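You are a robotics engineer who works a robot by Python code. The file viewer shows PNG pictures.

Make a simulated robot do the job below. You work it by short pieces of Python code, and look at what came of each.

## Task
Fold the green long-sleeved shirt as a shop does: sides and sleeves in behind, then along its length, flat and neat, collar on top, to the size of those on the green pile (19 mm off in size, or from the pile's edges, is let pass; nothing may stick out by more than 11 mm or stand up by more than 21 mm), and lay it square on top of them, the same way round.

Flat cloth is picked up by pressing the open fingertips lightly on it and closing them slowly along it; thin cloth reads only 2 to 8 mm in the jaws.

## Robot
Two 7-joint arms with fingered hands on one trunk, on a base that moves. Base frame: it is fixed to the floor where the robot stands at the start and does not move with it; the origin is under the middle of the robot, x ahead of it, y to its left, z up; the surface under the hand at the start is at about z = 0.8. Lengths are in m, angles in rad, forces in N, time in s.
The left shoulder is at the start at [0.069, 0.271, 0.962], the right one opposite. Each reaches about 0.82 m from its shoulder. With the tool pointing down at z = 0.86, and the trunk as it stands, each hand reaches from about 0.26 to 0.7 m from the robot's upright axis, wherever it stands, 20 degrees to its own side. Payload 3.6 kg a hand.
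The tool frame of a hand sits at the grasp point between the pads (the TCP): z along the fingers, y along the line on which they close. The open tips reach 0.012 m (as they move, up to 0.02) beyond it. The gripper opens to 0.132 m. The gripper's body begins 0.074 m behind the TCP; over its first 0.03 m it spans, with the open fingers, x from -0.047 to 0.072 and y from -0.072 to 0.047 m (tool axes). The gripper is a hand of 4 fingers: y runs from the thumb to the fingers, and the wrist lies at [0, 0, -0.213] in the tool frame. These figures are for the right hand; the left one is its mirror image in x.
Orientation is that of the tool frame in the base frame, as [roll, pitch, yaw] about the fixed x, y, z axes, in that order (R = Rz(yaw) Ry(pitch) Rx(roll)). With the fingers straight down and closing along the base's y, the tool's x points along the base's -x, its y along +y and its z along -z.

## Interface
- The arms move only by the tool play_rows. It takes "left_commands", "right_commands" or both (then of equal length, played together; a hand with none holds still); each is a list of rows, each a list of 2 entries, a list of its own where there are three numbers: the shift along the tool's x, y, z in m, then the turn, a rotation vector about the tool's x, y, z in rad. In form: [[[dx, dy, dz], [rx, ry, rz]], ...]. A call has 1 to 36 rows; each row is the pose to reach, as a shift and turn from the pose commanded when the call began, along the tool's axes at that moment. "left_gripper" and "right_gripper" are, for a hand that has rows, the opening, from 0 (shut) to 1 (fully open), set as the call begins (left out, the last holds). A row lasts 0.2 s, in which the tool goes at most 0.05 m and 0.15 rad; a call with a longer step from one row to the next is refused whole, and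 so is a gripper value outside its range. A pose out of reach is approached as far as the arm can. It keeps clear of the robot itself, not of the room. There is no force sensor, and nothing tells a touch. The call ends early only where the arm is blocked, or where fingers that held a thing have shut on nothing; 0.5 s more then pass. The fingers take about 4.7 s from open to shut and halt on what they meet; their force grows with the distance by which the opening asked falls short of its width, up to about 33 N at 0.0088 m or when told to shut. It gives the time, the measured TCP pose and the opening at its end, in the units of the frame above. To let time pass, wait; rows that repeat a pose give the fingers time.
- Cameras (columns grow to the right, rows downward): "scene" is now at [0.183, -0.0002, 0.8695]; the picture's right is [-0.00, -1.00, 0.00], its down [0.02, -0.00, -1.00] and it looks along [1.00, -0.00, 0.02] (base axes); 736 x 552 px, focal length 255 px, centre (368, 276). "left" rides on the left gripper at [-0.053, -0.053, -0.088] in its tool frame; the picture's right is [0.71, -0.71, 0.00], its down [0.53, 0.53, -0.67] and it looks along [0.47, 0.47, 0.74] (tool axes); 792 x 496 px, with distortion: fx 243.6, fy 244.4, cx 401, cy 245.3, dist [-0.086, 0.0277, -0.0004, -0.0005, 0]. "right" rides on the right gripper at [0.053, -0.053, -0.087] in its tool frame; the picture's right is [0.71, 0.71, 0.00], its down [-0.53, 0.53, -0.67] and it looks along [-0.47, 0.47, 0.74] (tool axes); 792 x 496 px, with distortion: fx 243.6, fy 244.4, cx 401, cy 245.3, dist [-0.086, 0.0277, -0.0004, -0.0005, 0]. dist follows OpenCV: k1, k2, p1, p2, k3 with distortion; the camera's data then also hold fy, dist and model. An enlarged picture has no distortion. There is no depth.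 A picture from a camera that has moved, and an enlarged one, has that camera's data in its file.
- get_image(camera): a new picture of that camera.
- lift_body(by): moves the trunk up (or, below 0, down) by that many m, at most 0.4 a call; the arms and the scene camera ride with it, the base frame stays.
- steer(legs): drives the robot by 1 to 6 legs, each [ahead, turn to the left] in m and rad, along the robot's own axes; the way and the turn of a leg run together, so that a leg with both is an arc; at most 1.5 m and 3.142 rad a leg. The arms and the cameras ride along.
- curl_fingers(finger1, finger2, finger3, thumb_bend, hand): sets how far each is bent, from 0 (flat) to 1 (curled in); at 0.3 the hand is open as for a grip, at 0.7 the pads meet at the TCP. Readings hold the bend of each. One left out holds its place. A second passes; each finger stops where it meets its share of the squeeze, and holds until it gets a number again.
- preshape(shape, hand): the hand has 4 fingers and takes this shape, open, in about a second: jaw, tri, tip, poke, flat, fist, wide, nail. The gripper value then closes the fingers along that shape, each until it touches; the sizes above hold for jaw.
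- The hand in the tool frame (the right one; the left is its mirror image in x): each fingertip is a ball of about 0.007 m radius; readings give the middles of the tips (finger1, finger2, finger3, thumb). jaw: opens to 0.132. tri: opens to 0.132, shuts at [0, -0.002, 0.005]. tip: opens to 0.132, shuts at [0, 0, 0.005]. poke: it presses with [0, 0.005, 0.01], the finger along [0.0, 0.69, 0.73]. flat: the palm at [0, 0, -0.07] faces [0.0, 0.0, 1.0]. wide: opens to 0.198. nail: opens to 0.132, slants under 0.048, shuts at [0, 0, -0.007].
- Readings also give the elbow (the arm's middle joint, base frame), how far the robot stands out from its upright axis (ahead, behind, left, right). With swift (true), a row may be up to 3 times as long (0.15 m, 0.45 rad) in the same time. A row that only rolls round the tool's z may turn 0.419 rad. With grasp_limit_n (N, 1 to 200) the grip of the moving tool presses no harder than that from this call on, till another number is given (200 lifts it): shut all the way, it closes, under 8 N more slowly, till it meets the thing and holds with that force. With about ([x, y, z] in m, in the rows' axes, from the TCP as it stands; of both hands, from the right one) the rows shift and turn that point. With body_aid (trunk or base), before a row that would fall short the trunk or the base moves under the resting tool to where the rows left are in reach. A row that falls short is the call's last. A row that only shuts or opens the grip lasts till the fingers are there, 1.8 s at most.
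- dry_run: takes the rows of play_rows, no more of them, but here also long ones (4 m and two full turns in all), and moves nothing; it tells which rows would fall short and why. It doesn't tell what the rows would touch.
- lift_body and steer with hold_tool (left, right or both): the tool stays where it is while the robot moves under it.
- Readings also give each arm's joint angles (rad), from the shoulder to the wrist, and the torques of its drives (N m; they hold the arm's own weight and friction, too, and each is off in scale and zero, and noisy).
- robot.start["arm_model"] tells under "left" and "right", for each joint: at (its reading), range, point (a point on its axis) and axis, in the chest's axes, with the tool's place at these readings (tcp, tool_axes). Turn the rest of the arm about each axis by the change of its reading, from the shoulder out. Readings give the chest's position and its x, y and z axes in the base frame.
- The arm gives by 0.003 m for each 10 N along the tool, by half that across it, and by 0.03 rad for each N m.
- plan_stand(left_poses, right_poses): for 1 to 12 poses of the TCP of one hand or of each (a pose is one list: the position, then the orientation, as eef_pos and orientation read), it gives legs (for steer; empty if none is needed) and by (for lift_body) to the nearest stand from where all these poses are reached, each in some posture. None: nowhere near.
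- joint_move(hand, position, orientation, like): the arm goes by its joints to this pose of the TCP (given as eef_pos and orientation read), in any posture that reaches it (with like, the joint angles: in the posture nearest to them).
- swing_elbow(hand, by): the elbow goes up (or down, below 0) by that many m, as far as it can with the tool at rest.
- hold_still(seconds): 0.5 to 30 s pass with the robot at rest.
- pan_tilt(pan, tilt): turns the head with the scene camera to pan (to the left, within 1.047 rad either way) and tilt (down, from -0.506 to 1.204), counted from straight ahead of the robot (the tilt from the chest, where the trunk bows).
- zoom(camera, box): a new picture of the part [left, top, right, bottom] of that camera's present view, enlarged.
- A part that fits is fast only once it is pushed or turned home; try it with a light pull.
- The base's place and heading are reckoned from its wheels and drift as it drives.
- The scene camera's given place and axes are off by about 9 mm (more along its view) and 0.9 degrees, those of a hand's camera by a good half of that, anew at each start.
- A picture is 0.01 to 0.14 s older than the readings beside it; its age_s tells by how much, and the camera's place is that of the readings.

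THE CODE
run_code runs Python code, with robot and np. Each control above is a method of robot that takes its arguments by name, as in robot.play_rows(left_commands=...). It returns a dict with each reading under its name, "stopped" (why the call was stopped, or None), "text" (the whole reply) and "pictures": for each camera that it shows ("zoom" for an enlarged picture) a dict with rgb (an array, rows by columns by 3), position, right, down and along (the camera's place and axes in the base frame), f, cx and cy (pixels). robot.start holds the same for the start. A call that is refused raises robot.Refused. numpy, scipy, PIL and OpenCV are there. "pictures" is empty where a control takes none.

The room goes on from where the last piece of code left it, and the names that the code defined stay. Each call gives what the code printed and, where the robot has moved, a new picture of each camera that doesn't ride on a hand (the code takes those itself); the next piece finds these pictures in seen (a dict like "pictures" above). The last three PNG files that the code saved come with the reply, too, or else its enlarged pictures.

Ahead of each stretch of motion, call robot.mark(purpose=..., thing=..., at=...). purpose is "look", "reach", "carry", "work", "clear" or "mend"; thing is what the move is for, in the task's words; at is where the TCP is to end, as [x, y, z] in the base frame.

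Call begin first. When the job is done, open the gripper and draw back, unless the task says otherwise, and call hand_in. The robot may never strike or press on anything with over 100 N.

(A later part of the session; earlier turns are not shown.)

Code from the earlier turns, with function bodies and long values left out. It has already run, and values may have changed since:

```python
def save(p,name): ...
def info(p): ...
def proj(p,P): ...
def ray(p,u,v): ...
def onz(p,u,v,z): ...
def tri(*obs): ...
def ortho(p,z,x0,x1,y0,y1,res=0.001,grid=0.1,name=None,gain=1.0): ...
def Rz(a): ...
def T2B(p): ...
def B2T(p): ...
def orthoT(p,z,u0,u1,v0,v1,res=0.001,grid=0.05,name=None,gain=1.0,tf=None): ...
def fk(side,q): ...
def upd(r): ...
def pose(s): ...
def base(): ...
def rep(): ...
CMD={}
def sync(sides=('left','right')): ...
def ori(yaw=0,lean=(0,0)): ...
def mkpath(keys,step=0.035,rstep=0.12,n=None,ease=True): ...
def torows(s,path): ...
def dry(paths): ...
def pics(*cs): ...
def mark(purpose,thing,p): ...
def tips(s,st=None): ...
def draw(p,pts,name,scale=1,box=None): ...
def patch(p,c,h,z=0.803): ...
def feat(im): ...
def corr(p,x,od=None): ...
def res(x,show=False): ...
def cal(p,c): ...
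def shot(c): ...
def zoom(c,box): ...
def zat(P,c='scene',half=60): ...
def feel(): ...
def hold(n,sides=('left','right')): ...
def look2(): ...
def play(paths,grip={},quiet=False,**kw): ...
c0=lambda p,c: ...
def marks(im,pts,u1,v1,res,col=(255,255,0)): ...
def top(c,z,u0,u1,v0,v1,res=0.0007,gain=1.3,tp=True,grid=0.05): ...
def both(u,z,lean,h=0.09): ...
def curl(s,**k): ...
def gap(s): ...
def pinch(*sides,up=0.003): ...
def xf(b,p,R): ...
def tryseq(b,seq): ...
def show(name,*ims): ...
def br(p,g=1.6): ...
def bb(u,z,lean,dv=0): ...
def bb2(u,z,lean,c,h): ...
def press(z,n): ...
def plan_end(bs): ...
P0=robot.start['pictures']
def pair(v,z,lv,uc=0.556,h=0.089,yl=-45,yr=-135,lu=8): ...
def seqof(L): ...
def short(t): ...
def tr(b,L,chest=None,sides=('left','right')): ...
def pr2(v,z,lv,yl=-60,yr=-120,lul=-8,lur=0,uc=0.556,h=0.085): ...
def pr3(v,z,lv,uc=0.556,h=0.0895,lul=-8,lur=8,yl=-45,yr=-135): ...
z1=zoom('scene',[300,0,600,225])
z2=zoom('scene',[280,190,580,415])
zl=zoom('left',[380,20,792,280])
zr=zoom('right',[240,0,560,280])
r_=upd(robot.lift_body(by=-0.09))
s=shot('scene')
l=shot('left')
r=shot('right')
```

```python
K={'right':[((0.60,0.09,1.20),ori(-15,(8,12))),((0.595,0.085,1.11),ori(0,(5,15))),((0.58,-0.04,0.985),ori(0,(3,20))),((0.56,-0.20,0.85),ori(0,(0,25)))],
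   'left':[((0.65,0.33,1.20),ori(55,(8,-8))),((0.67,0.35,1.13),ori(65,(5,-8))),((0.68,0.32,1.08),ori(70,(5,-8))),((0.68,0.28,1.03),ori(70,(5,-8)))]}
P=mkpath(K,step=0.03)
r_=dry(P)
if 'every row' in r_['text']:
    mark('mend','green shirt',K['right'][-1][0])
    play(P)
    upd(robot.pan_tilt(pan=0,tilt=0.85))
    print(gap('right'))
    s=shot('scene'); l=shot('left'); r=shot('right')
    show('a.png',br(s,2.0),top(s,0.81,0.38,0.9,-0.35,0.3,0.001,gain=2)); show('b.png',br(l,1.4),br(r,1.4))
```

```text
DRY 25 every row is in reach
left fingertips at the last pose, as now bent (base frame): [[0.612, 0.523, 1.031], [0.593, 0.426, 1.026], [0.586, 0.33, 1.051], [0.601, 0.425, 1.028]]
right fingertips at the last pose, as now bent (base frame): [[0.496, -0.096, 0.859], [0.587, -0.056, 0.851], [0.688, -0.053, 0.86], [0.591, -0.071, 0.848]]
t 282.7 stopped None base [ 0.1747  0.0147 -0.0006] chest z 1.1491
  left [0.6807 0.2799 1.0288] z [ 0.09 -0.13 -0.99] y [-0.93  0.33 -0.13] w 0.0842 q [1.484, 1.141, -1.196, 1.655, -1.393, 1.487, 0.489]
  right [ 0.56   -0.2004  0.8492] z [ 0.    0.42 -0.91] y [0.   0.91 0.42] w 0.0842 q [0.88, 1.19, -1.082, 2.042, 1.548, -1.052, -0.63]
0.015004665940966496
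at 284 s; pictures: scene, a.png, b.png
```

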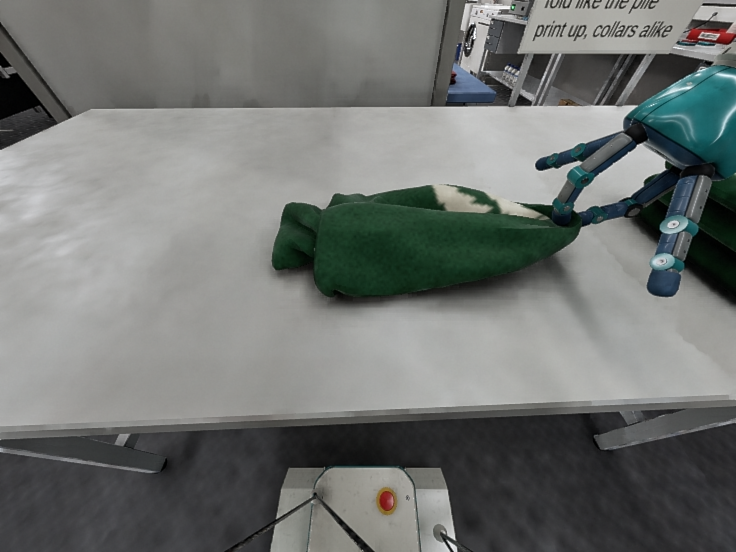

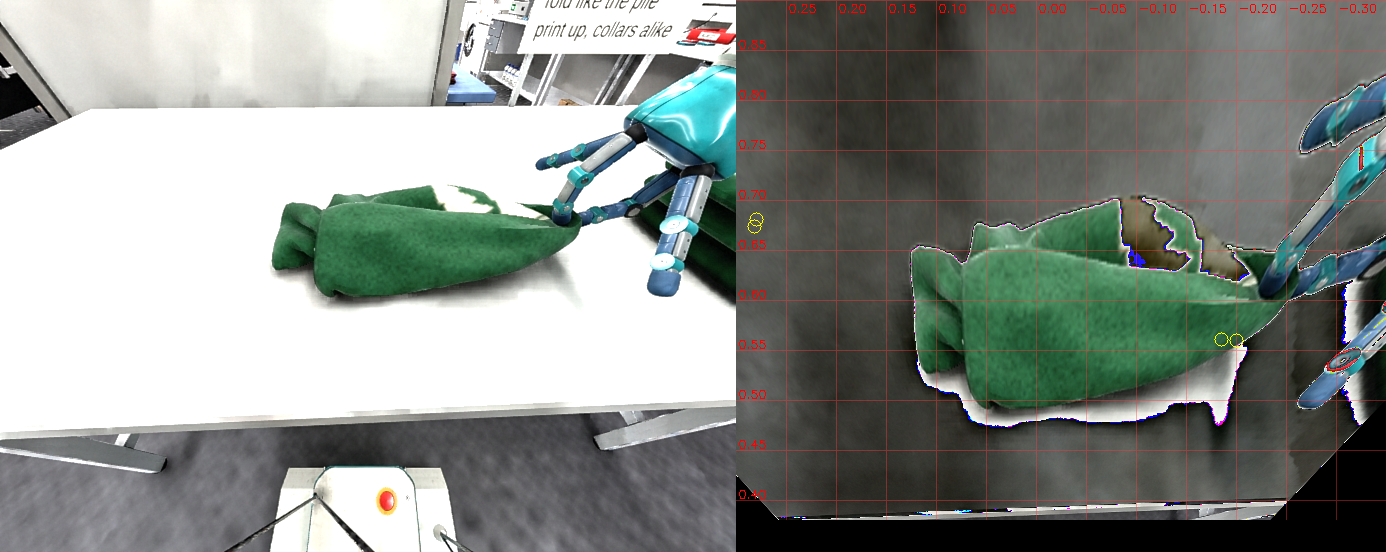

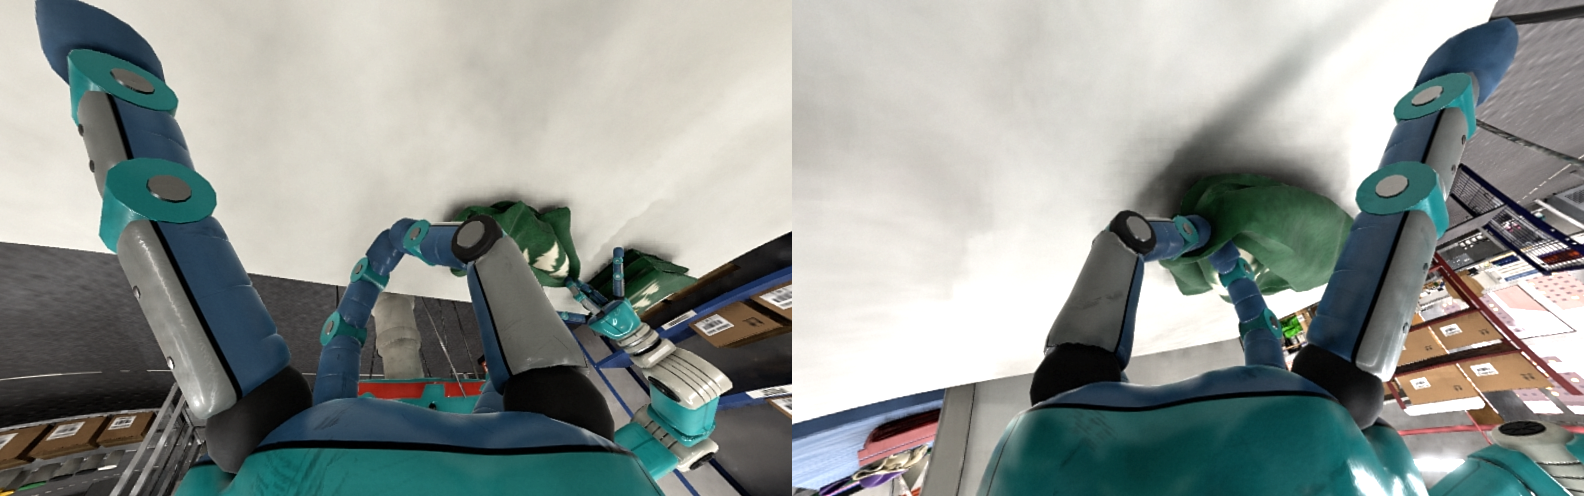

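```python
zs=zoom('scene',[260,150,460,300]); zs2=zoom('scene',[400,150,600,300]); zl=zoom('left',[440,185,610,295])
show('a.png',br(zs,2.2),br(zs2,2.2)); show('b.png',br(zl,2.0))
zr=zoom('right',[340,160,580,310]); show('c.png',br(zr,2.0))
```

```text
at 284 s; pictures: a.png, b.png, c.png
```

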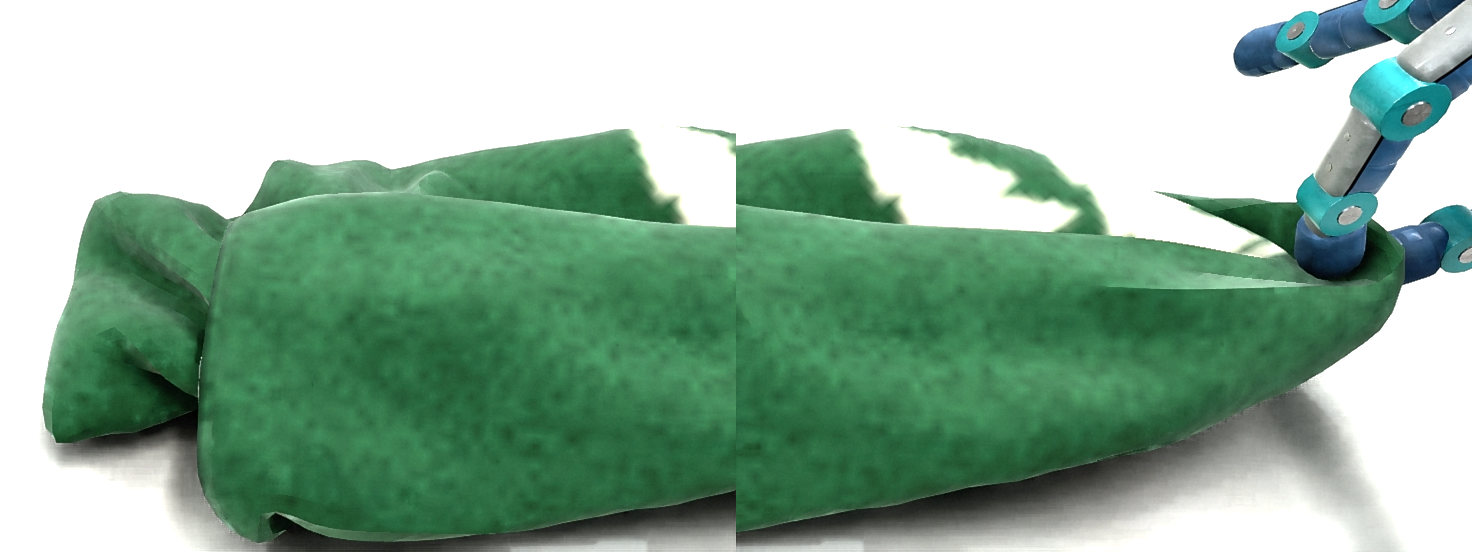

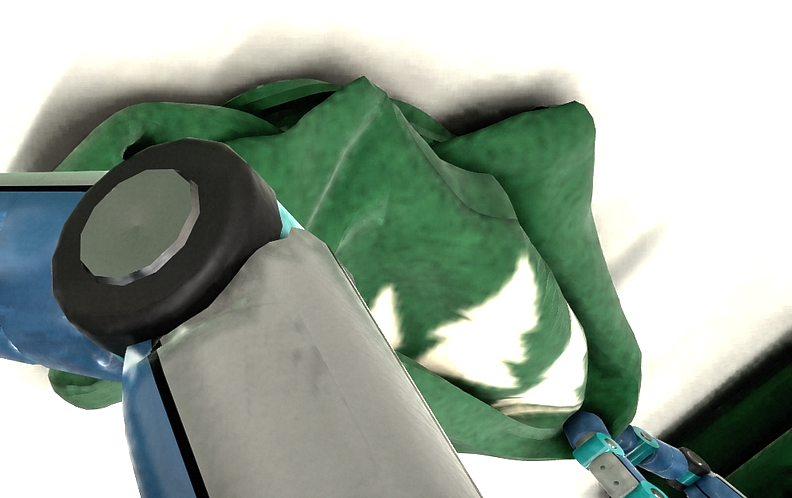

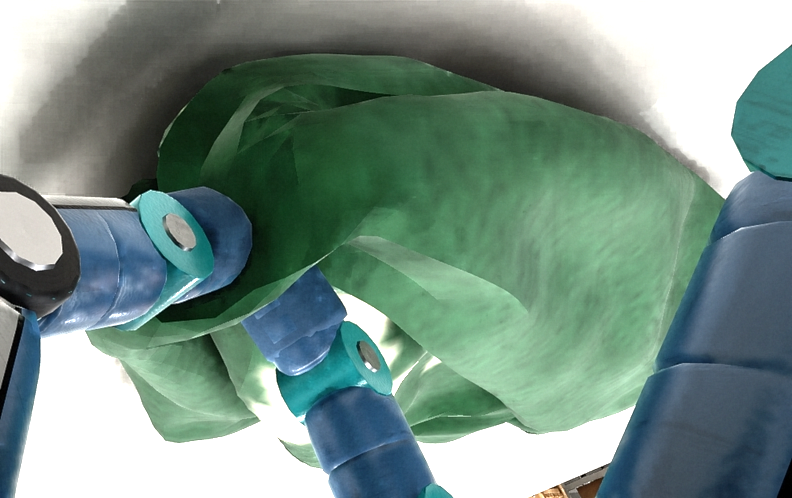

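```python
for nm,(a,b) in {'neckL':(370,80),'seam':(310,230),'collar':(480,175),'cornerR':(580,105),'sleeve?':(300,82)}.items():
    print(nm,[B2T(onz(zl,a,b,z)).round(3).tolist() for z in (0.805,0.83)])
print(B2T(zl['position']),B2T(zs['position']))
zl2=zoom('left',[480,190,600,270]); show('a.png',br(zl2,1.7))
show('b.png',orthoT(zl,0.82,0.5,0.8,-0.25,0.15,0.0005,gain=1.8))
```

```text
neckL [[0.657, 0.013, 0.805], [0.664, 0.038, 0.83]]
seam [[0.592, -0.016, 0.805], [0.604, 0.012, 0.83]]
collar [[0.639, -0.07, 0.805], [0.647, -0.038, 0.83]]
cornerR [[0.679, -0.084, 0.805], [0.684, -0.051, 0.83]]
sleeve? [[0.647, 0.039, 0.805], [0.654, 0.062, 0.83]]
[0.7364 0.3231 1.1126] [0.3447 0.0137 1.0055]
at 284 s; pictures: a.png, b.png
```

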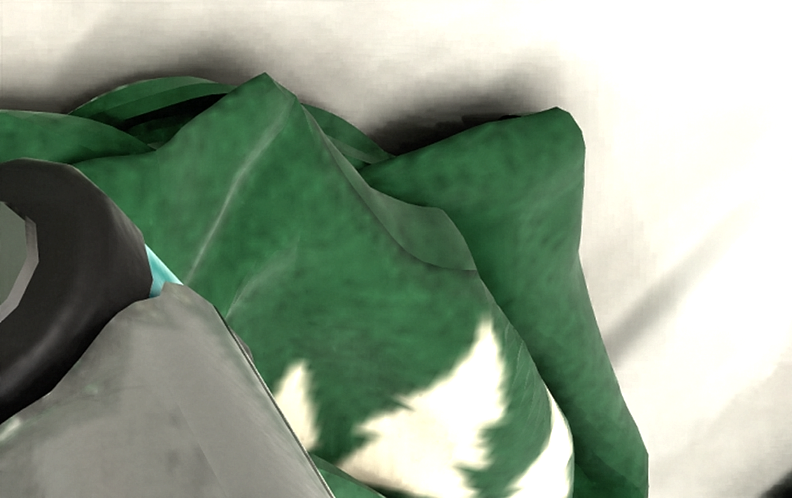

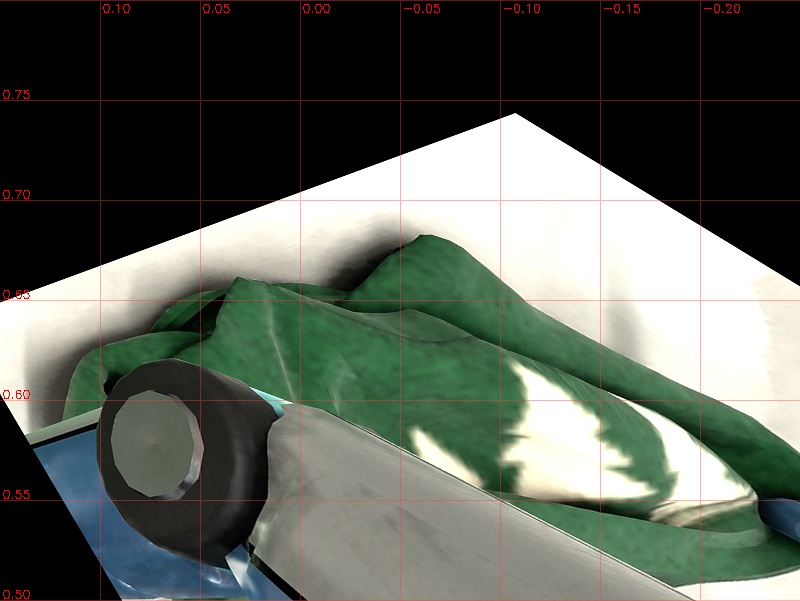

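```python
def pw(v,z,lv,uc=0.60,h=0.152,yl=-70,yr=-110,lul=15,lur=0):
    return ([uc+h,v,z],ori(yl,(lul,lv))),([uc-h,v,z],ori(yr,(lur,lv)))
pre=(([0.62,0.16,1.2],ori(20,(10,0))),([0.62,-0.14,1.2],ori(-20,(10,0))))
def rel(b,pp):
    # pose pair given in the present robot frame -> as seen from stand b
    c=base(); M=Rz(np.radians(b[2])-c[2]); return tuple((M@(np.array(p)-[c[0],c[1],0])+[b[0],b[1],0],M@R) for p,R in pp)
path=[(-0.26,1.23),(-0.17,1.16),(-0.08,1.08),(0.0,1.0),(0.09,0.91),(0.185,0.82)]
for bu in (0.175,0.14):
  for hd in (-45,-35,-25,-15,-5,5,15):
    b=[bu,0.015,hd]
    L=[rel(b,pre)]+[pw(v,z,-15 if v<-0.1 else (0 if v<0.05 else 12)) for v,z in path]
    print(b,tr(b,L))
```

```text
[0.175, 0.015, -45] r[5, 6, 7] e robot's body 0.113/0.0
[0.175, 0.015, -35] r[5, 6, 7] e robot's body 0.037/0.0
[0.175, 0.015, -25] l[2, 3] e robot's body 0.043/0.192; r[6, 7] e robot's body 0.062/0.105
[0.175, 0.015, -15] l[2, 3] e robot's body 0.106/0.436; r[7] e robot's body 0.098/0.0
[0.175, 0.015, -5] l[2, 3, 4] e robot's body 0.172/0.628; r[7] e robot's body 0.044/0.0
[0.175, 0.015, 5] l[2, 3, 4, 5] e robot's body 0.239/0.82
[0.175, 0.015, 15] l[2, 3, 4, 5, 6, 7] e robot's body 0.303/0.977
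[0.14, 0.015, -45] r[4, 5, 6, 7] e robot's body 0.05/0.105
[0.14, 0.015, -35] l[2] m is stretched 0.012/0.052; r[5, 6, 7] e robot's body 0.057/0.0
[0.14, 0.015, -25] l[2, 3] m is stretched 0.066/0.279; r[6, 7] e robot's body 0.064/0.105
[0.14, 0.015, -15] l[2, 3] e robot's body 0.126/0.489; r[7] e robot's body 0.098/0.0
[0.14, 0.015, -5] l[2, 3, 4, 5] e robot's body 0.191/0.681; r[7] e robot's body 0.033/0.0
[0.14, 0.015, 5] l[2, 3, 4, 5, 6] e robot's body 0.257/0.855
[0.14, 0.015, 15] l[2, 3, 4, 5, 6, 7] e robot's body 0.322/1.012
at 284 s; pictures: scene
```

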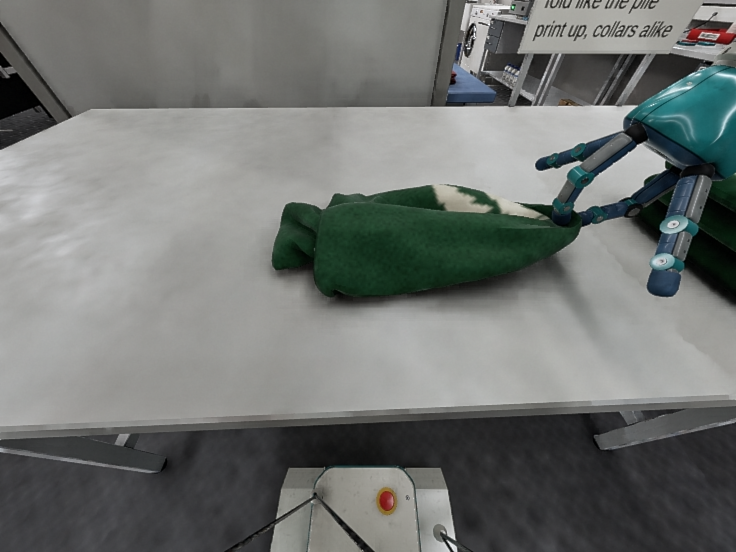

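```python
mark('mend','green shirt',(0.56,-0.207,0.83))
play(mkpath({'right':[((0.56,-0.207,0.83),ori(0,(0,20)))]},n=2),quiet=True)
curl('right',finger2=0.55,thumb_bend=0.55)
K={'right':[((0.57,-0.215,0.885),ori(0,(0,15))),((0.63,-0.17,0.93),ori(-10,(5,10))),((0.685,-0.115,0.925),ori(-20,(5,10)))],
   'left':[((0.68,0.24,1.0),ori(55,(5,-8))),((0.675,0.17,0.96),ori(35,(5,-10))),((0.67,0.105,0.925),ori(20,(5,-10)))]}
P=mkpath(K,step=0.035)
r_=dry(P)
if 'every row' in r_['text']:
    mark('reach','shoulders of the green shirt',K['right'][-1][0])
    play(P)
    curl('left',finger2=0.55,thumb_bend=0.55)
    s=shot('scene'); l=shot('left'); r=shot('right')
    show('b.png',br(l,1.6),br(r,1.6))
    show('a.png',top(l,0.82,0.5,0.8,-0.2,0.2,0.0006,gain=1.7),top(r,0.82,0.5,0.8,-0.2,0.2,0.0006,gain=1.7))
```

```text
curl right [[31.1, 5.6], [-30.4, 5.2]] [0.0, 0.55, 0.0, 0.55] 
DRY 9 every row is in reach
left fingertips at the last pose, as now bent (base frame): [[0.71, 0.307, 0.938], [0.626, 0.259, 0.92], [0.546, 0.201, 0.933], [0.63, 0.252, 0.923]]
right fingertips at the last pose, as now bent (base frame): [[0.596, 0.051, 0.933], [0.698, 0.072, 0.925], [0.791, 0.026, 0.938], [0.69, 0.011, 0.913]]
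t 288.6 stopped None base [ 0.1746  0.0147 -0.0006] chest z 1.1485
  left [0.67   0.1047 0.9233] z [ 0.09 -0.17 -0.98] y [-0.33  0.92 -0.19] w 0.0842 q [1.428, 0.698, -1.288, 1.604, -1.628, 1.318, -0.037]
  right [ 0.6852 -0.115   0.9244] z [ 0.08  0.17 -0.98] y [0.33 0.92 0.19] w 0.0894 q [1.312, 0.763, -1.141, 1.59, 1.468, -1.41, -0.157]
 curl left [[31.5, 4.5], [-31.4, 4.9]] [0.0, 0.55, 0.01, 0.55]
at 290 s; pictures: scene, b.png, a.png
```

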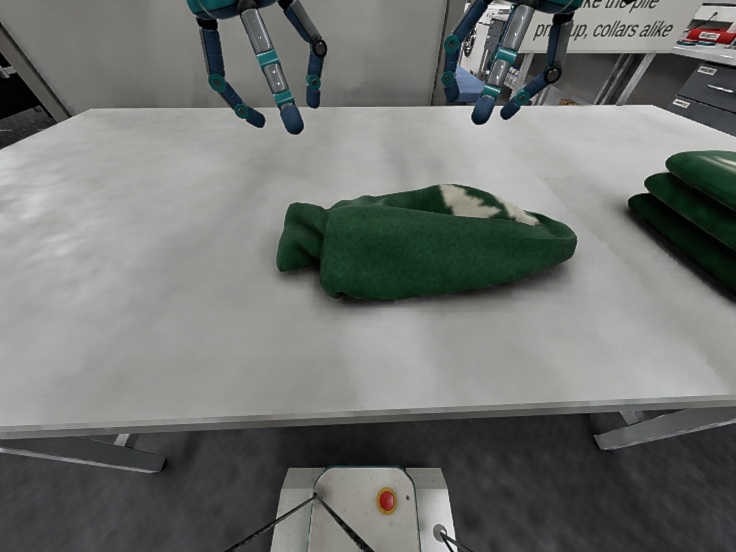

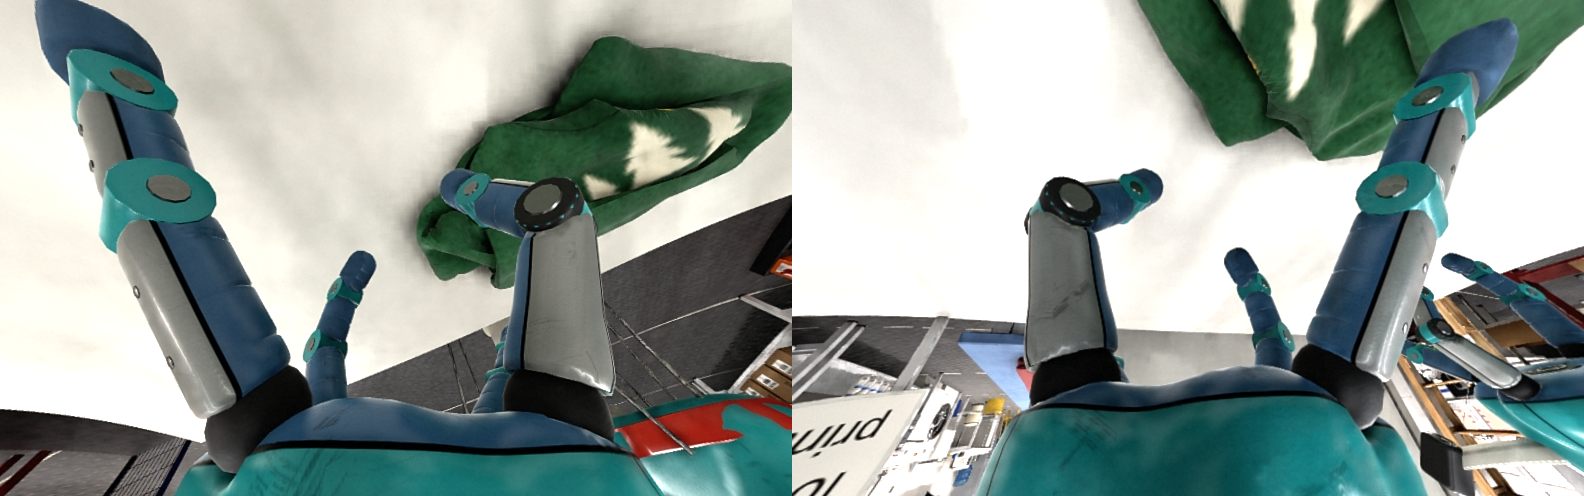

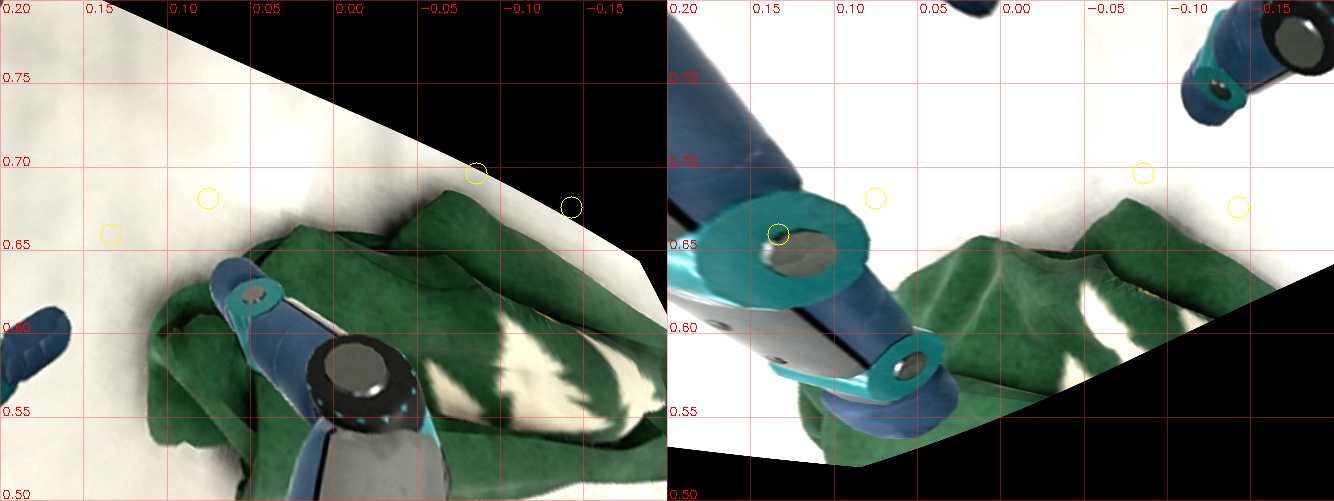

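```python
zl=zoom('left',[440,20,700,183]); zr=zoom('right',[370,10,630,173])
show('a.png',br(zl,2.0)); show('b.png',br(zr,2.0))
```

```text
at 290 s; pictures: a.png, b.png
```

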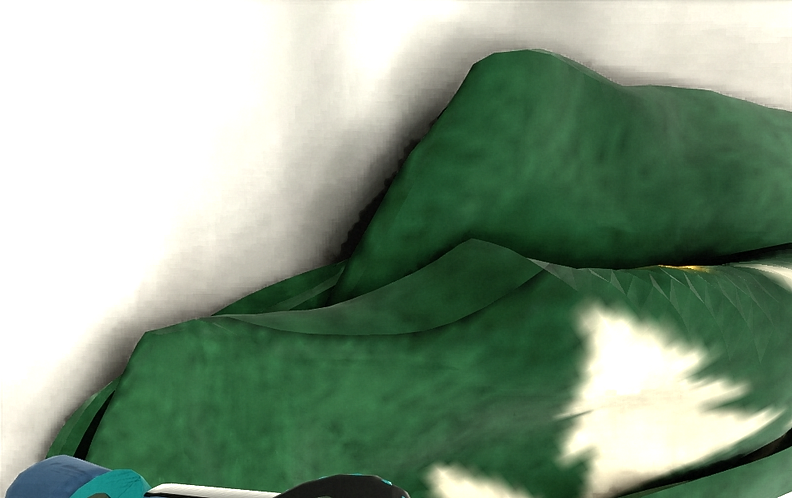

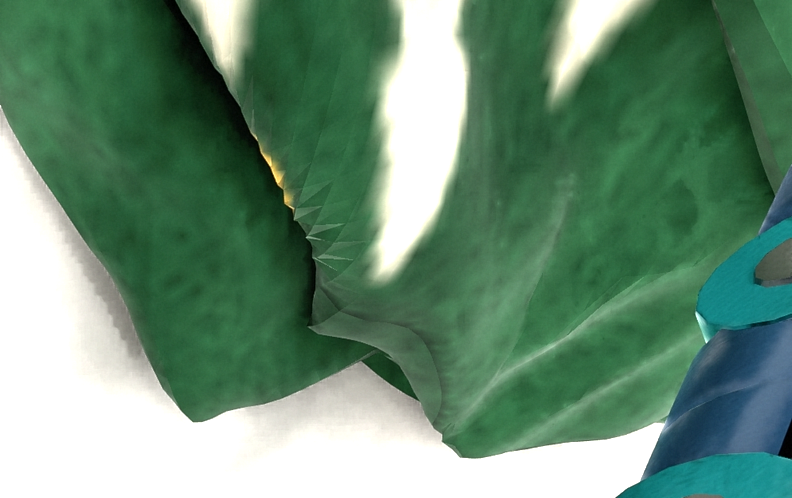

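```python
for nm,a,b in (('neckL',(145,332),(462,457)),('cornerR',(480,60),(195,421)),('collar mid',(475,240),(310,326)),('tree tip',(590,305),(375,282))):
    X,e=tri((zl,*a),(zr,*b)); print(nm,B2T(X).round(4),e)
```

```text
neckL [0.6619 0.0178 0.814 ] [0.0014, 0.0014]
cornerR [ 0.6839 -0.0723  0.8149] [0.0008, 0.0008]
collar mid [ 0.6471 -0.0634  0.8257] [0.0012, 0.0012]
tree tip [ 0.6296 -0.0705  0.8512] [0.001, 0.001]
at 290 s; pictures: none, as the robot has not moved
```

```python
pR=np.array([0.665,-0.077,0.8105])
mark('reach','right shoulder of the green shirt',pR)
P=mkpath({'right':[((0.672,-0.082,0.86),ori(-5)),(pR,ori(0))]},step=0.025)
play(P,quiet=True); feel()
pinch('right')
mark('mend','right shoulder of the green shirt',(0.69,-0.13,0.86))
play(mkpath({'right':[((0.675,-0.09,0.845),ori(0)),((0.69,-0.13,0.86),ori(0,(0,8)))]},step=0.02))
print(gap('right'))
s=shot('scene'); l=shot('left'); r=shot('right')
zl=zoom('left',[430,0,760,207])
show('b.png',br(zl,1.8),br(r,1.6))
show('a.png',top(l,0.815,0.5,0.8,-0.2,0.2,0.0006,gain=1.7))
```

```text
left cmd [0.67  0.105 0.925] err [-0.5 -0.1 -1.4] tips [[31.5, 4.5], [-31.4, 4.9]] w 0.0898 tq [14.18, 4.34, 6.26, -0.24]
  right cmd [ 0.665  -0.077   0.8105] err [0.5 0.4 0.8] tips [[31.1, 5.6], [-30.4, 5.2]] w 0.0898 tq [16.63, 3.0, 3.43, 0.05]
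 curl right [[23.8, 6.4], [5.6, -2.6]] [0.0, 0.59, 0.0, 0.78] 
 curl right [[15.9, 6.7], [5.5, -3.1]] [0.0, 0.64, 0.0, 0.78] 
gaps [np.float64(0.0143)]
t 295.5 stopped None base [ 0.1747  0.0147 -0.0006] chest z 1.1487
  left [0.6701 0.1045 0.9234] z [ 0.09 -0.17 -0.98] y [-0.34  0.92 -0.19] w 0.0898 q [1.426, 0.7, -1.286, 1.604, -1.628, 1.318, -0.035]
  right [ 0.6902 -0.1307  0.859 ] z [-0.    0.14 -0.99] y [0.01 0.99 0.14] w 0.0842 q [1.25, 0.702, -1.213, 1.433, 1.477, -1.37, -0.616]
0.0143024473430249
at 296 s; pictures: scene, b.png, a.png
```

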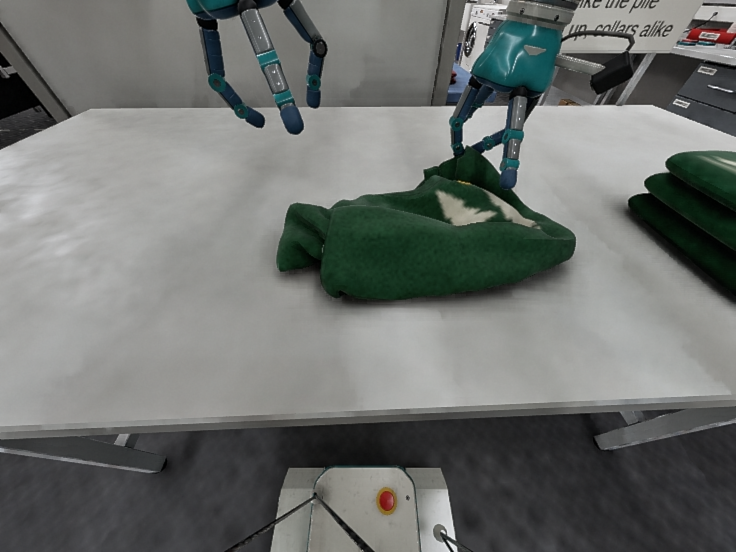

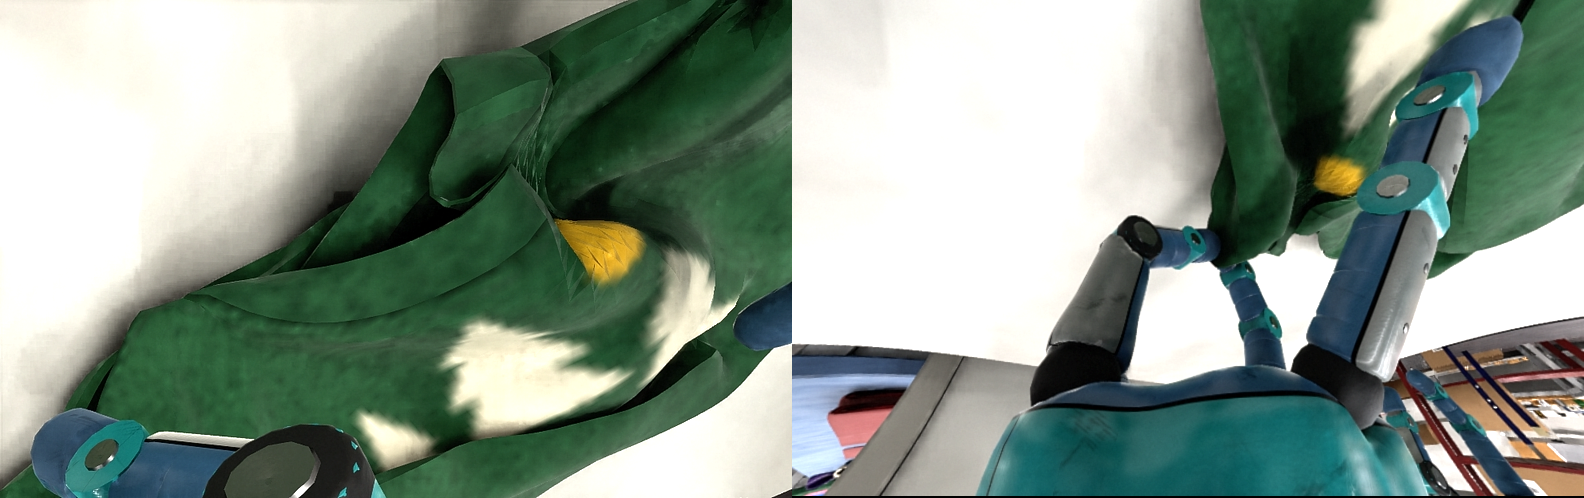

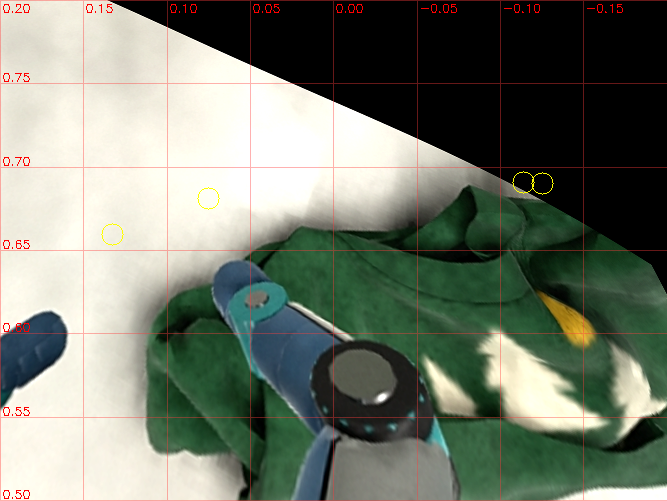

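```python
pL=np.array([0.643,0.022,0.820])
mark('reach','left shoulder of the green shirt',pL)
P=mkpath({'left':[((0.648,0.04,0.875),ori(15,(0,-5))),(pL,ori(15,(-3,0)))]},step=0.025)
r_=dry(P)
play(P,quiet=True); feel()
pinch('left')
mark('mend','shoulders of the green shirt',(0.70,-0.12,0.93))
play(mkpath({'left':[((0.655,0.028,0.86),ori(10)),((0.69,0.04,0.93),ori(5,(0,-10)))],'right':[((0.69,-0.128,0.88),ori(0,(0,8))),((0.70,-0.12,0.93),ori(-5,(0,10)))]},step=0.02))
print(gap('left'),gap('right'))
s=shot('scene'); l=shot('left'); r=shot('right')
zs=zoom('scene',[240,20,600,290])
show('a.png',br(zs,2.0)); show('b.png',br(l,1.6),br(r,1.6))
```

```text
DRY 8 every row is in reach
left fingertips at the last pose, as now bent (base frame): [[0.709, 0.211, 0.826], [0.607, 0.193, 0.814], [0.536, 0.12, 0.835], [0.636, 0.138, 0.813]]
  left cmd [0.643 0.022 0.82 ] err [ 0.4 -0.1 -0.7] tips [[31.5, 4.5], [-31.4, 4.9]] w 0.0894 tq [12.95, 2.6, 4.57, 0.11]
  right cmd [ 0.69 -0.13  0.86] err [ 0.2 -0.6 -0.8] tips [[15.9, 6.7], [5.5, -3.1]] w 0.0842 tq [18.91, 4.18, 4.57, -0.02]
 curl left [[12.9, 3.2], [-2.6, 2.2]] [0.0, 0.68, 0.0, 0.68] 
gaps [np.float64(0.0155)]
t 300.9 stopped None base [ 0.1747  0.0147 -0.0006] chest z 1.1487
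  left [0.6903 0.0395 0.9282] z [-0.   -0.17 -0.99] y [-0.09  0.98 -0.17] w 0.0845 q [1.497, 0.454, -1.276, 1.258, -1.532, 1.386, -0.401]
  right [ 0.6999 -0.1206  0.9294] z [ 0.    0.17 -0.98] y [0.09 0.98 0.17] w 0.0842 q [1.34, 0.719, -1.134, 1.428, 1.56, -1.466, -0.532]
0.01581012333917734 0.0143024473430249
at 301 s; pictures: scene, a.png, b.png
```

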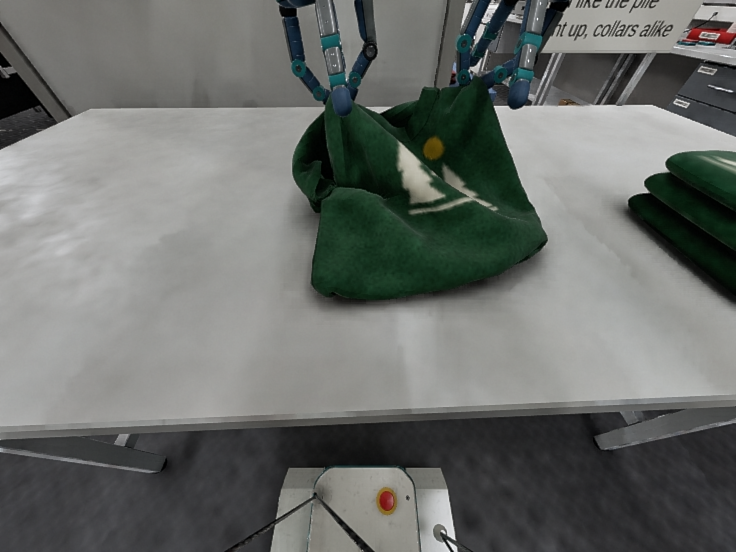

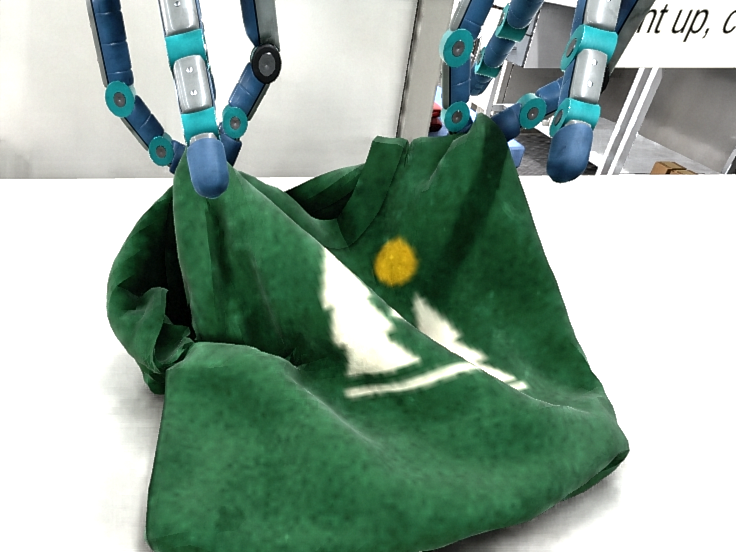

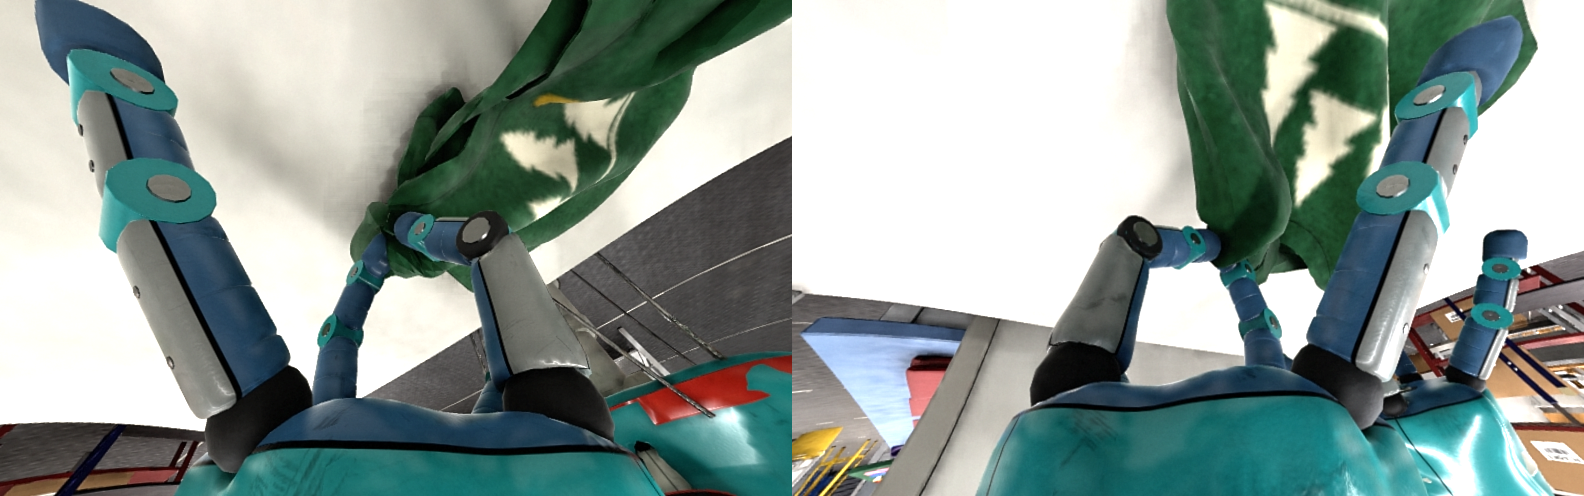

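```python
K={'left':[((0.66,0.06,1.08),ori(5,(5,-10))),((0.64,0.07,1.25),ori(5,(10,-10)))],'right':[((0.66,-0.115,1.08),ori(-5,(5,10))),((0.64,-0.11,1.25),ori(-5,(10,10)))]}
P=mkpath(K,step=0.03); r_=dry(P)
mark('mend','green shirt',K['right'][-1][0])
play(P)
upd(robot.pan_tilt(pan=0,tilt=0.15))
print(gap('left'),gap('right'))
s=shot('scene'); l=shot('left'); r=shot('right')
show('a.png',br(s,2.0)); show('b.png',br(l,1.6),br(r,1.6))
```

```text
DRY 13 every row is in reach
left fingertips at the last pose, as now bent (base frame): [[0.698, 0.244, 1.276], [0.606, 0.222, 1.243], [0.515, 0.181, 1.245], [0.61, 0.207, 1.247]]
right fingertips at the last pose, as now bent (base frame): [[0.55, 0.021, 1.245], [0.647, 0.052, 1.246], [0.744, 0.044, 1.276], [0.647, 0.04, 1.254]]
t 306.6 stopped None base [ 0.1747  0.0147 -0.0006] chest z 1.1492
  left [0.6406 0.0696 1.248 ] z [ 0.17 -0.17 -0.97] y [-0.07  0.98 -0.19] w 0.0845 q [1.983, 0.668, -1.033, 1.311, -1.29, 1.789, -0.3]
  right [ 0.6399 -0.1109  1.2485] z [ 0.17  0.17 -0.97] y [0.07 0.98 0.19] w 0.0842 q [1.929, 0.876, -1.031, 1.445, 1.902, -1.801, -0.363]
0.01581012333917734 0.0143024473430249
at 308 s; pictures: scene, a.png, b.png
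```

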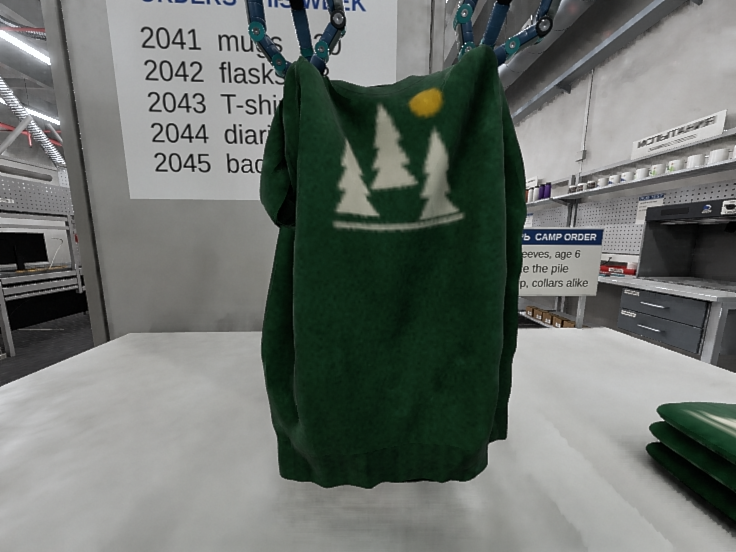

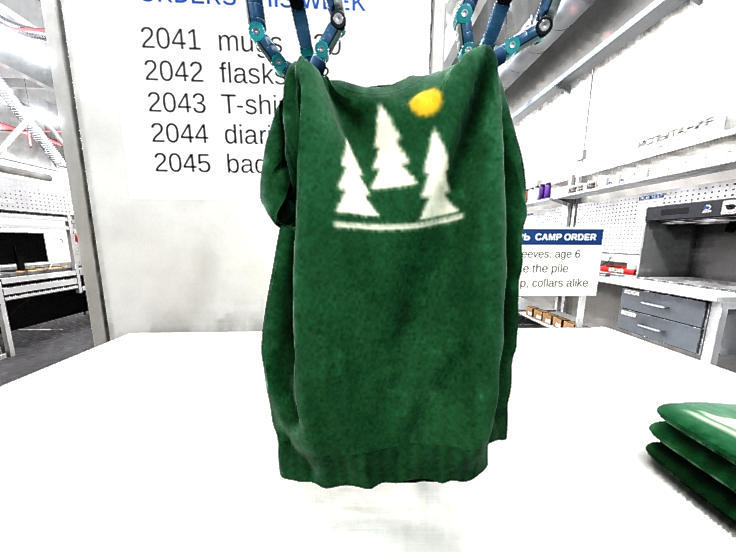

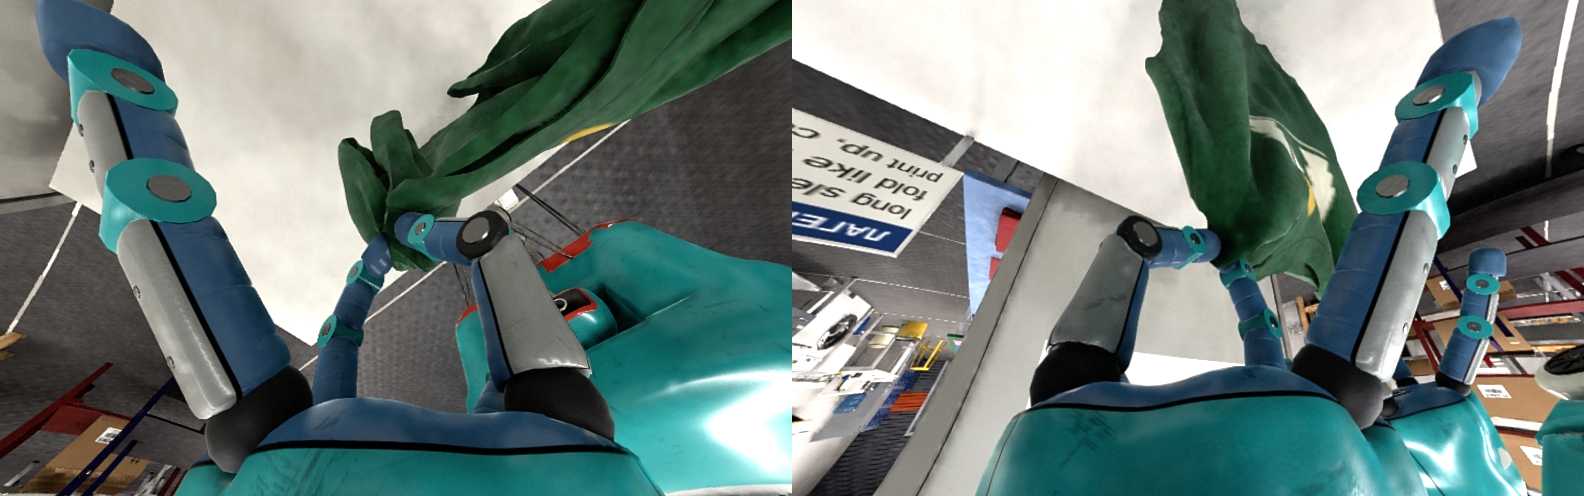

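```python
zs=zoom('scene',[240,20,540,245]); zl=zoom('left',[300,80,560,290])
show('a.png',br(zs,2.4),br(zl,2.0))
def pn(v,z,lv,uc=0.56,h=0.098,yl=-85,yr=-95,lul=-3,lur=10):
    return ([uc+h,v,z],ori(yl,(lul,lv))),([uc-h,v,z],ori(yr,(lur,lv)))
cur=(CMD['left'],CMD['right'])
path=[(-0.25,1.25,-15),(-0.17,1.17,-15),(-0.08,1.08,-10),(-0.02,1.02,0),(0.04,0.96,5),(0.11,0.895,12),(0.2,0.825,15)]
for hd in (-34,-28,-15,-8,0):
    b=[0.175,0.03 if hd<-20 else 0.02,hd]
    print(b,tr(b,[rel(b,cur)]+[pn(*q) for q in path]))
```

```text
[0.175, 0.03, -34] r[6, 7, 8] e robot's body 0.021/0.017
[0.175, 0.03, -28] l[2] m is stretched 0.02/0.175; r[7, 8] e robot's body 0.07/0.105
[0.175, 0.02, -15] l[2, 3] e robot's body 0.083/0.541; r[8] e robot's body 0.102/0.052
[0.175, 0.02, -8] l[2, 3] e robot's body 0.128/0.698; r[8] e robot's body 0.076/0.035
[0.175, 0.02, 0] l[2, 3, 4] e robot's body 0.181/0.873; r[8] e robot's body 0.027/0.017
at 309 s; pictures: scene, a.png
```

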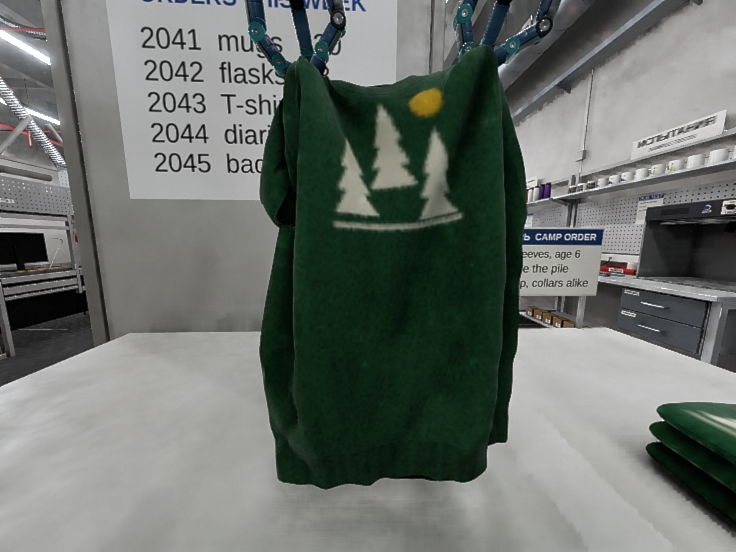

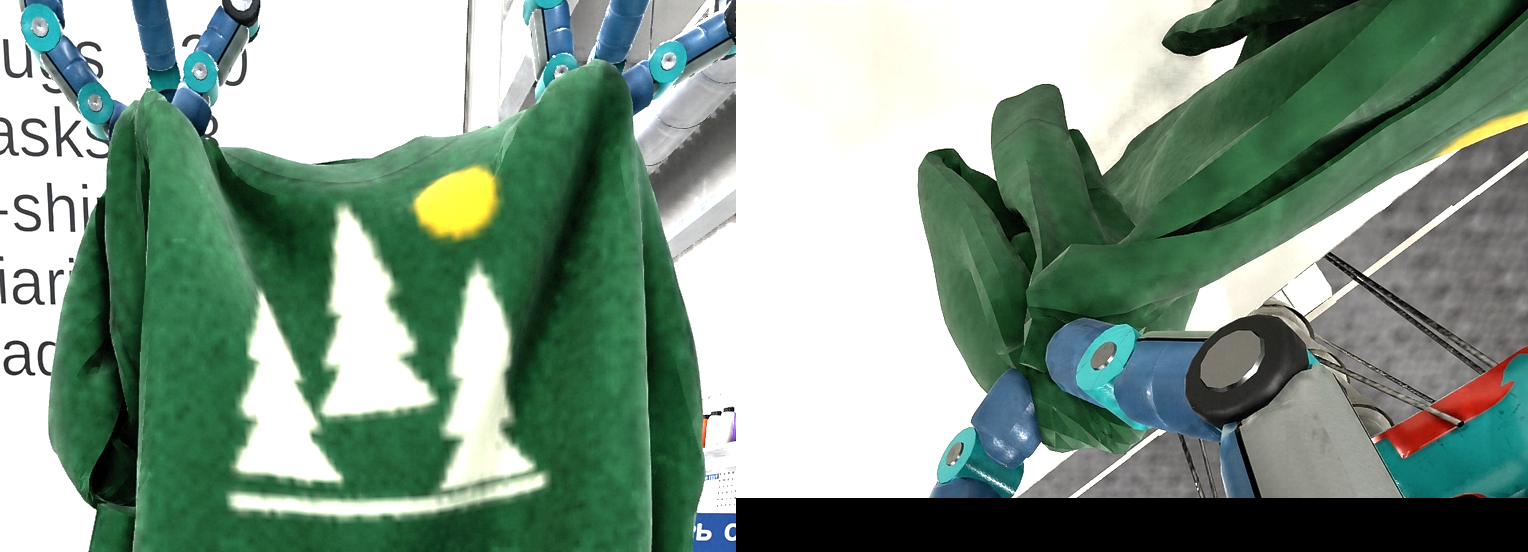

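```python
def pn(v,z,lv,ul=0.652,ur=0.455,yl=-85,yr=-95,lul=-3,lur=10):
    return ([ul,v,z],ori(yl,(lul,lv))),([ur,v,z],ori(yr,(lur,lv)))
mark('mend','green shirt',(0.455,0.0,1.0))
r_=upd(robot.steer(legs=[[0,np.radians(-32)]])); sync(); rep(); print(gap('left'),gap('right'))
L=[pn(-0.25,1.245,-15),pn(-0.225,1.20,-15),pn(-0.16,1.14,-15),pn(-0.08,1.065,-10),pn(-0.01,1.0,3)]
P=mkpath(seqof(L),step=0.028,rstep=0.09); r_=dry(P)
s=shot('scene'); show('a.png',br(s,2.0))
```

```text
t 311.9 stopped None base [ 0.1816  0.0402 -0.5676] chest z 1.1495
  left [ 0.6084 -0.167   1.249 ] z [ 0.05 -0.24 -0.97] y [ 0.47  0.86 -0.19] w 0.0845 q [1.984, 0.665, -1.035, 1.304, -1.29, 1.789, -0.302]
  right [ 0.5112 -0.319   1.2487] z [ 0.24  0.05 -0.97] y [0.58 0.79 0.19] w 0.0842 q [1.927, 0.878, -1.03, 1.447, 1.901, -1.803, -0.365]
0.01581012333917734 0.0143024473430249
DRY 26 every row is in reach
left fingertips at the last pose, as now bent (base frame): [[0.668, 0.042, 1.006], [0.649, 0.14, 0.996], [0.608, 0.229, 1.017], [0.634, 0.135, 0.998]]
right fingertips at the last pose, as now bent (base frame): [[0.429, 0.189, 1.018], [0.462, 0.095, 0.997], [0.458, -0.007, 1.005], [0.451, 0.092, 1.005]]
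at 312 s; pictures: scene, a.png
```

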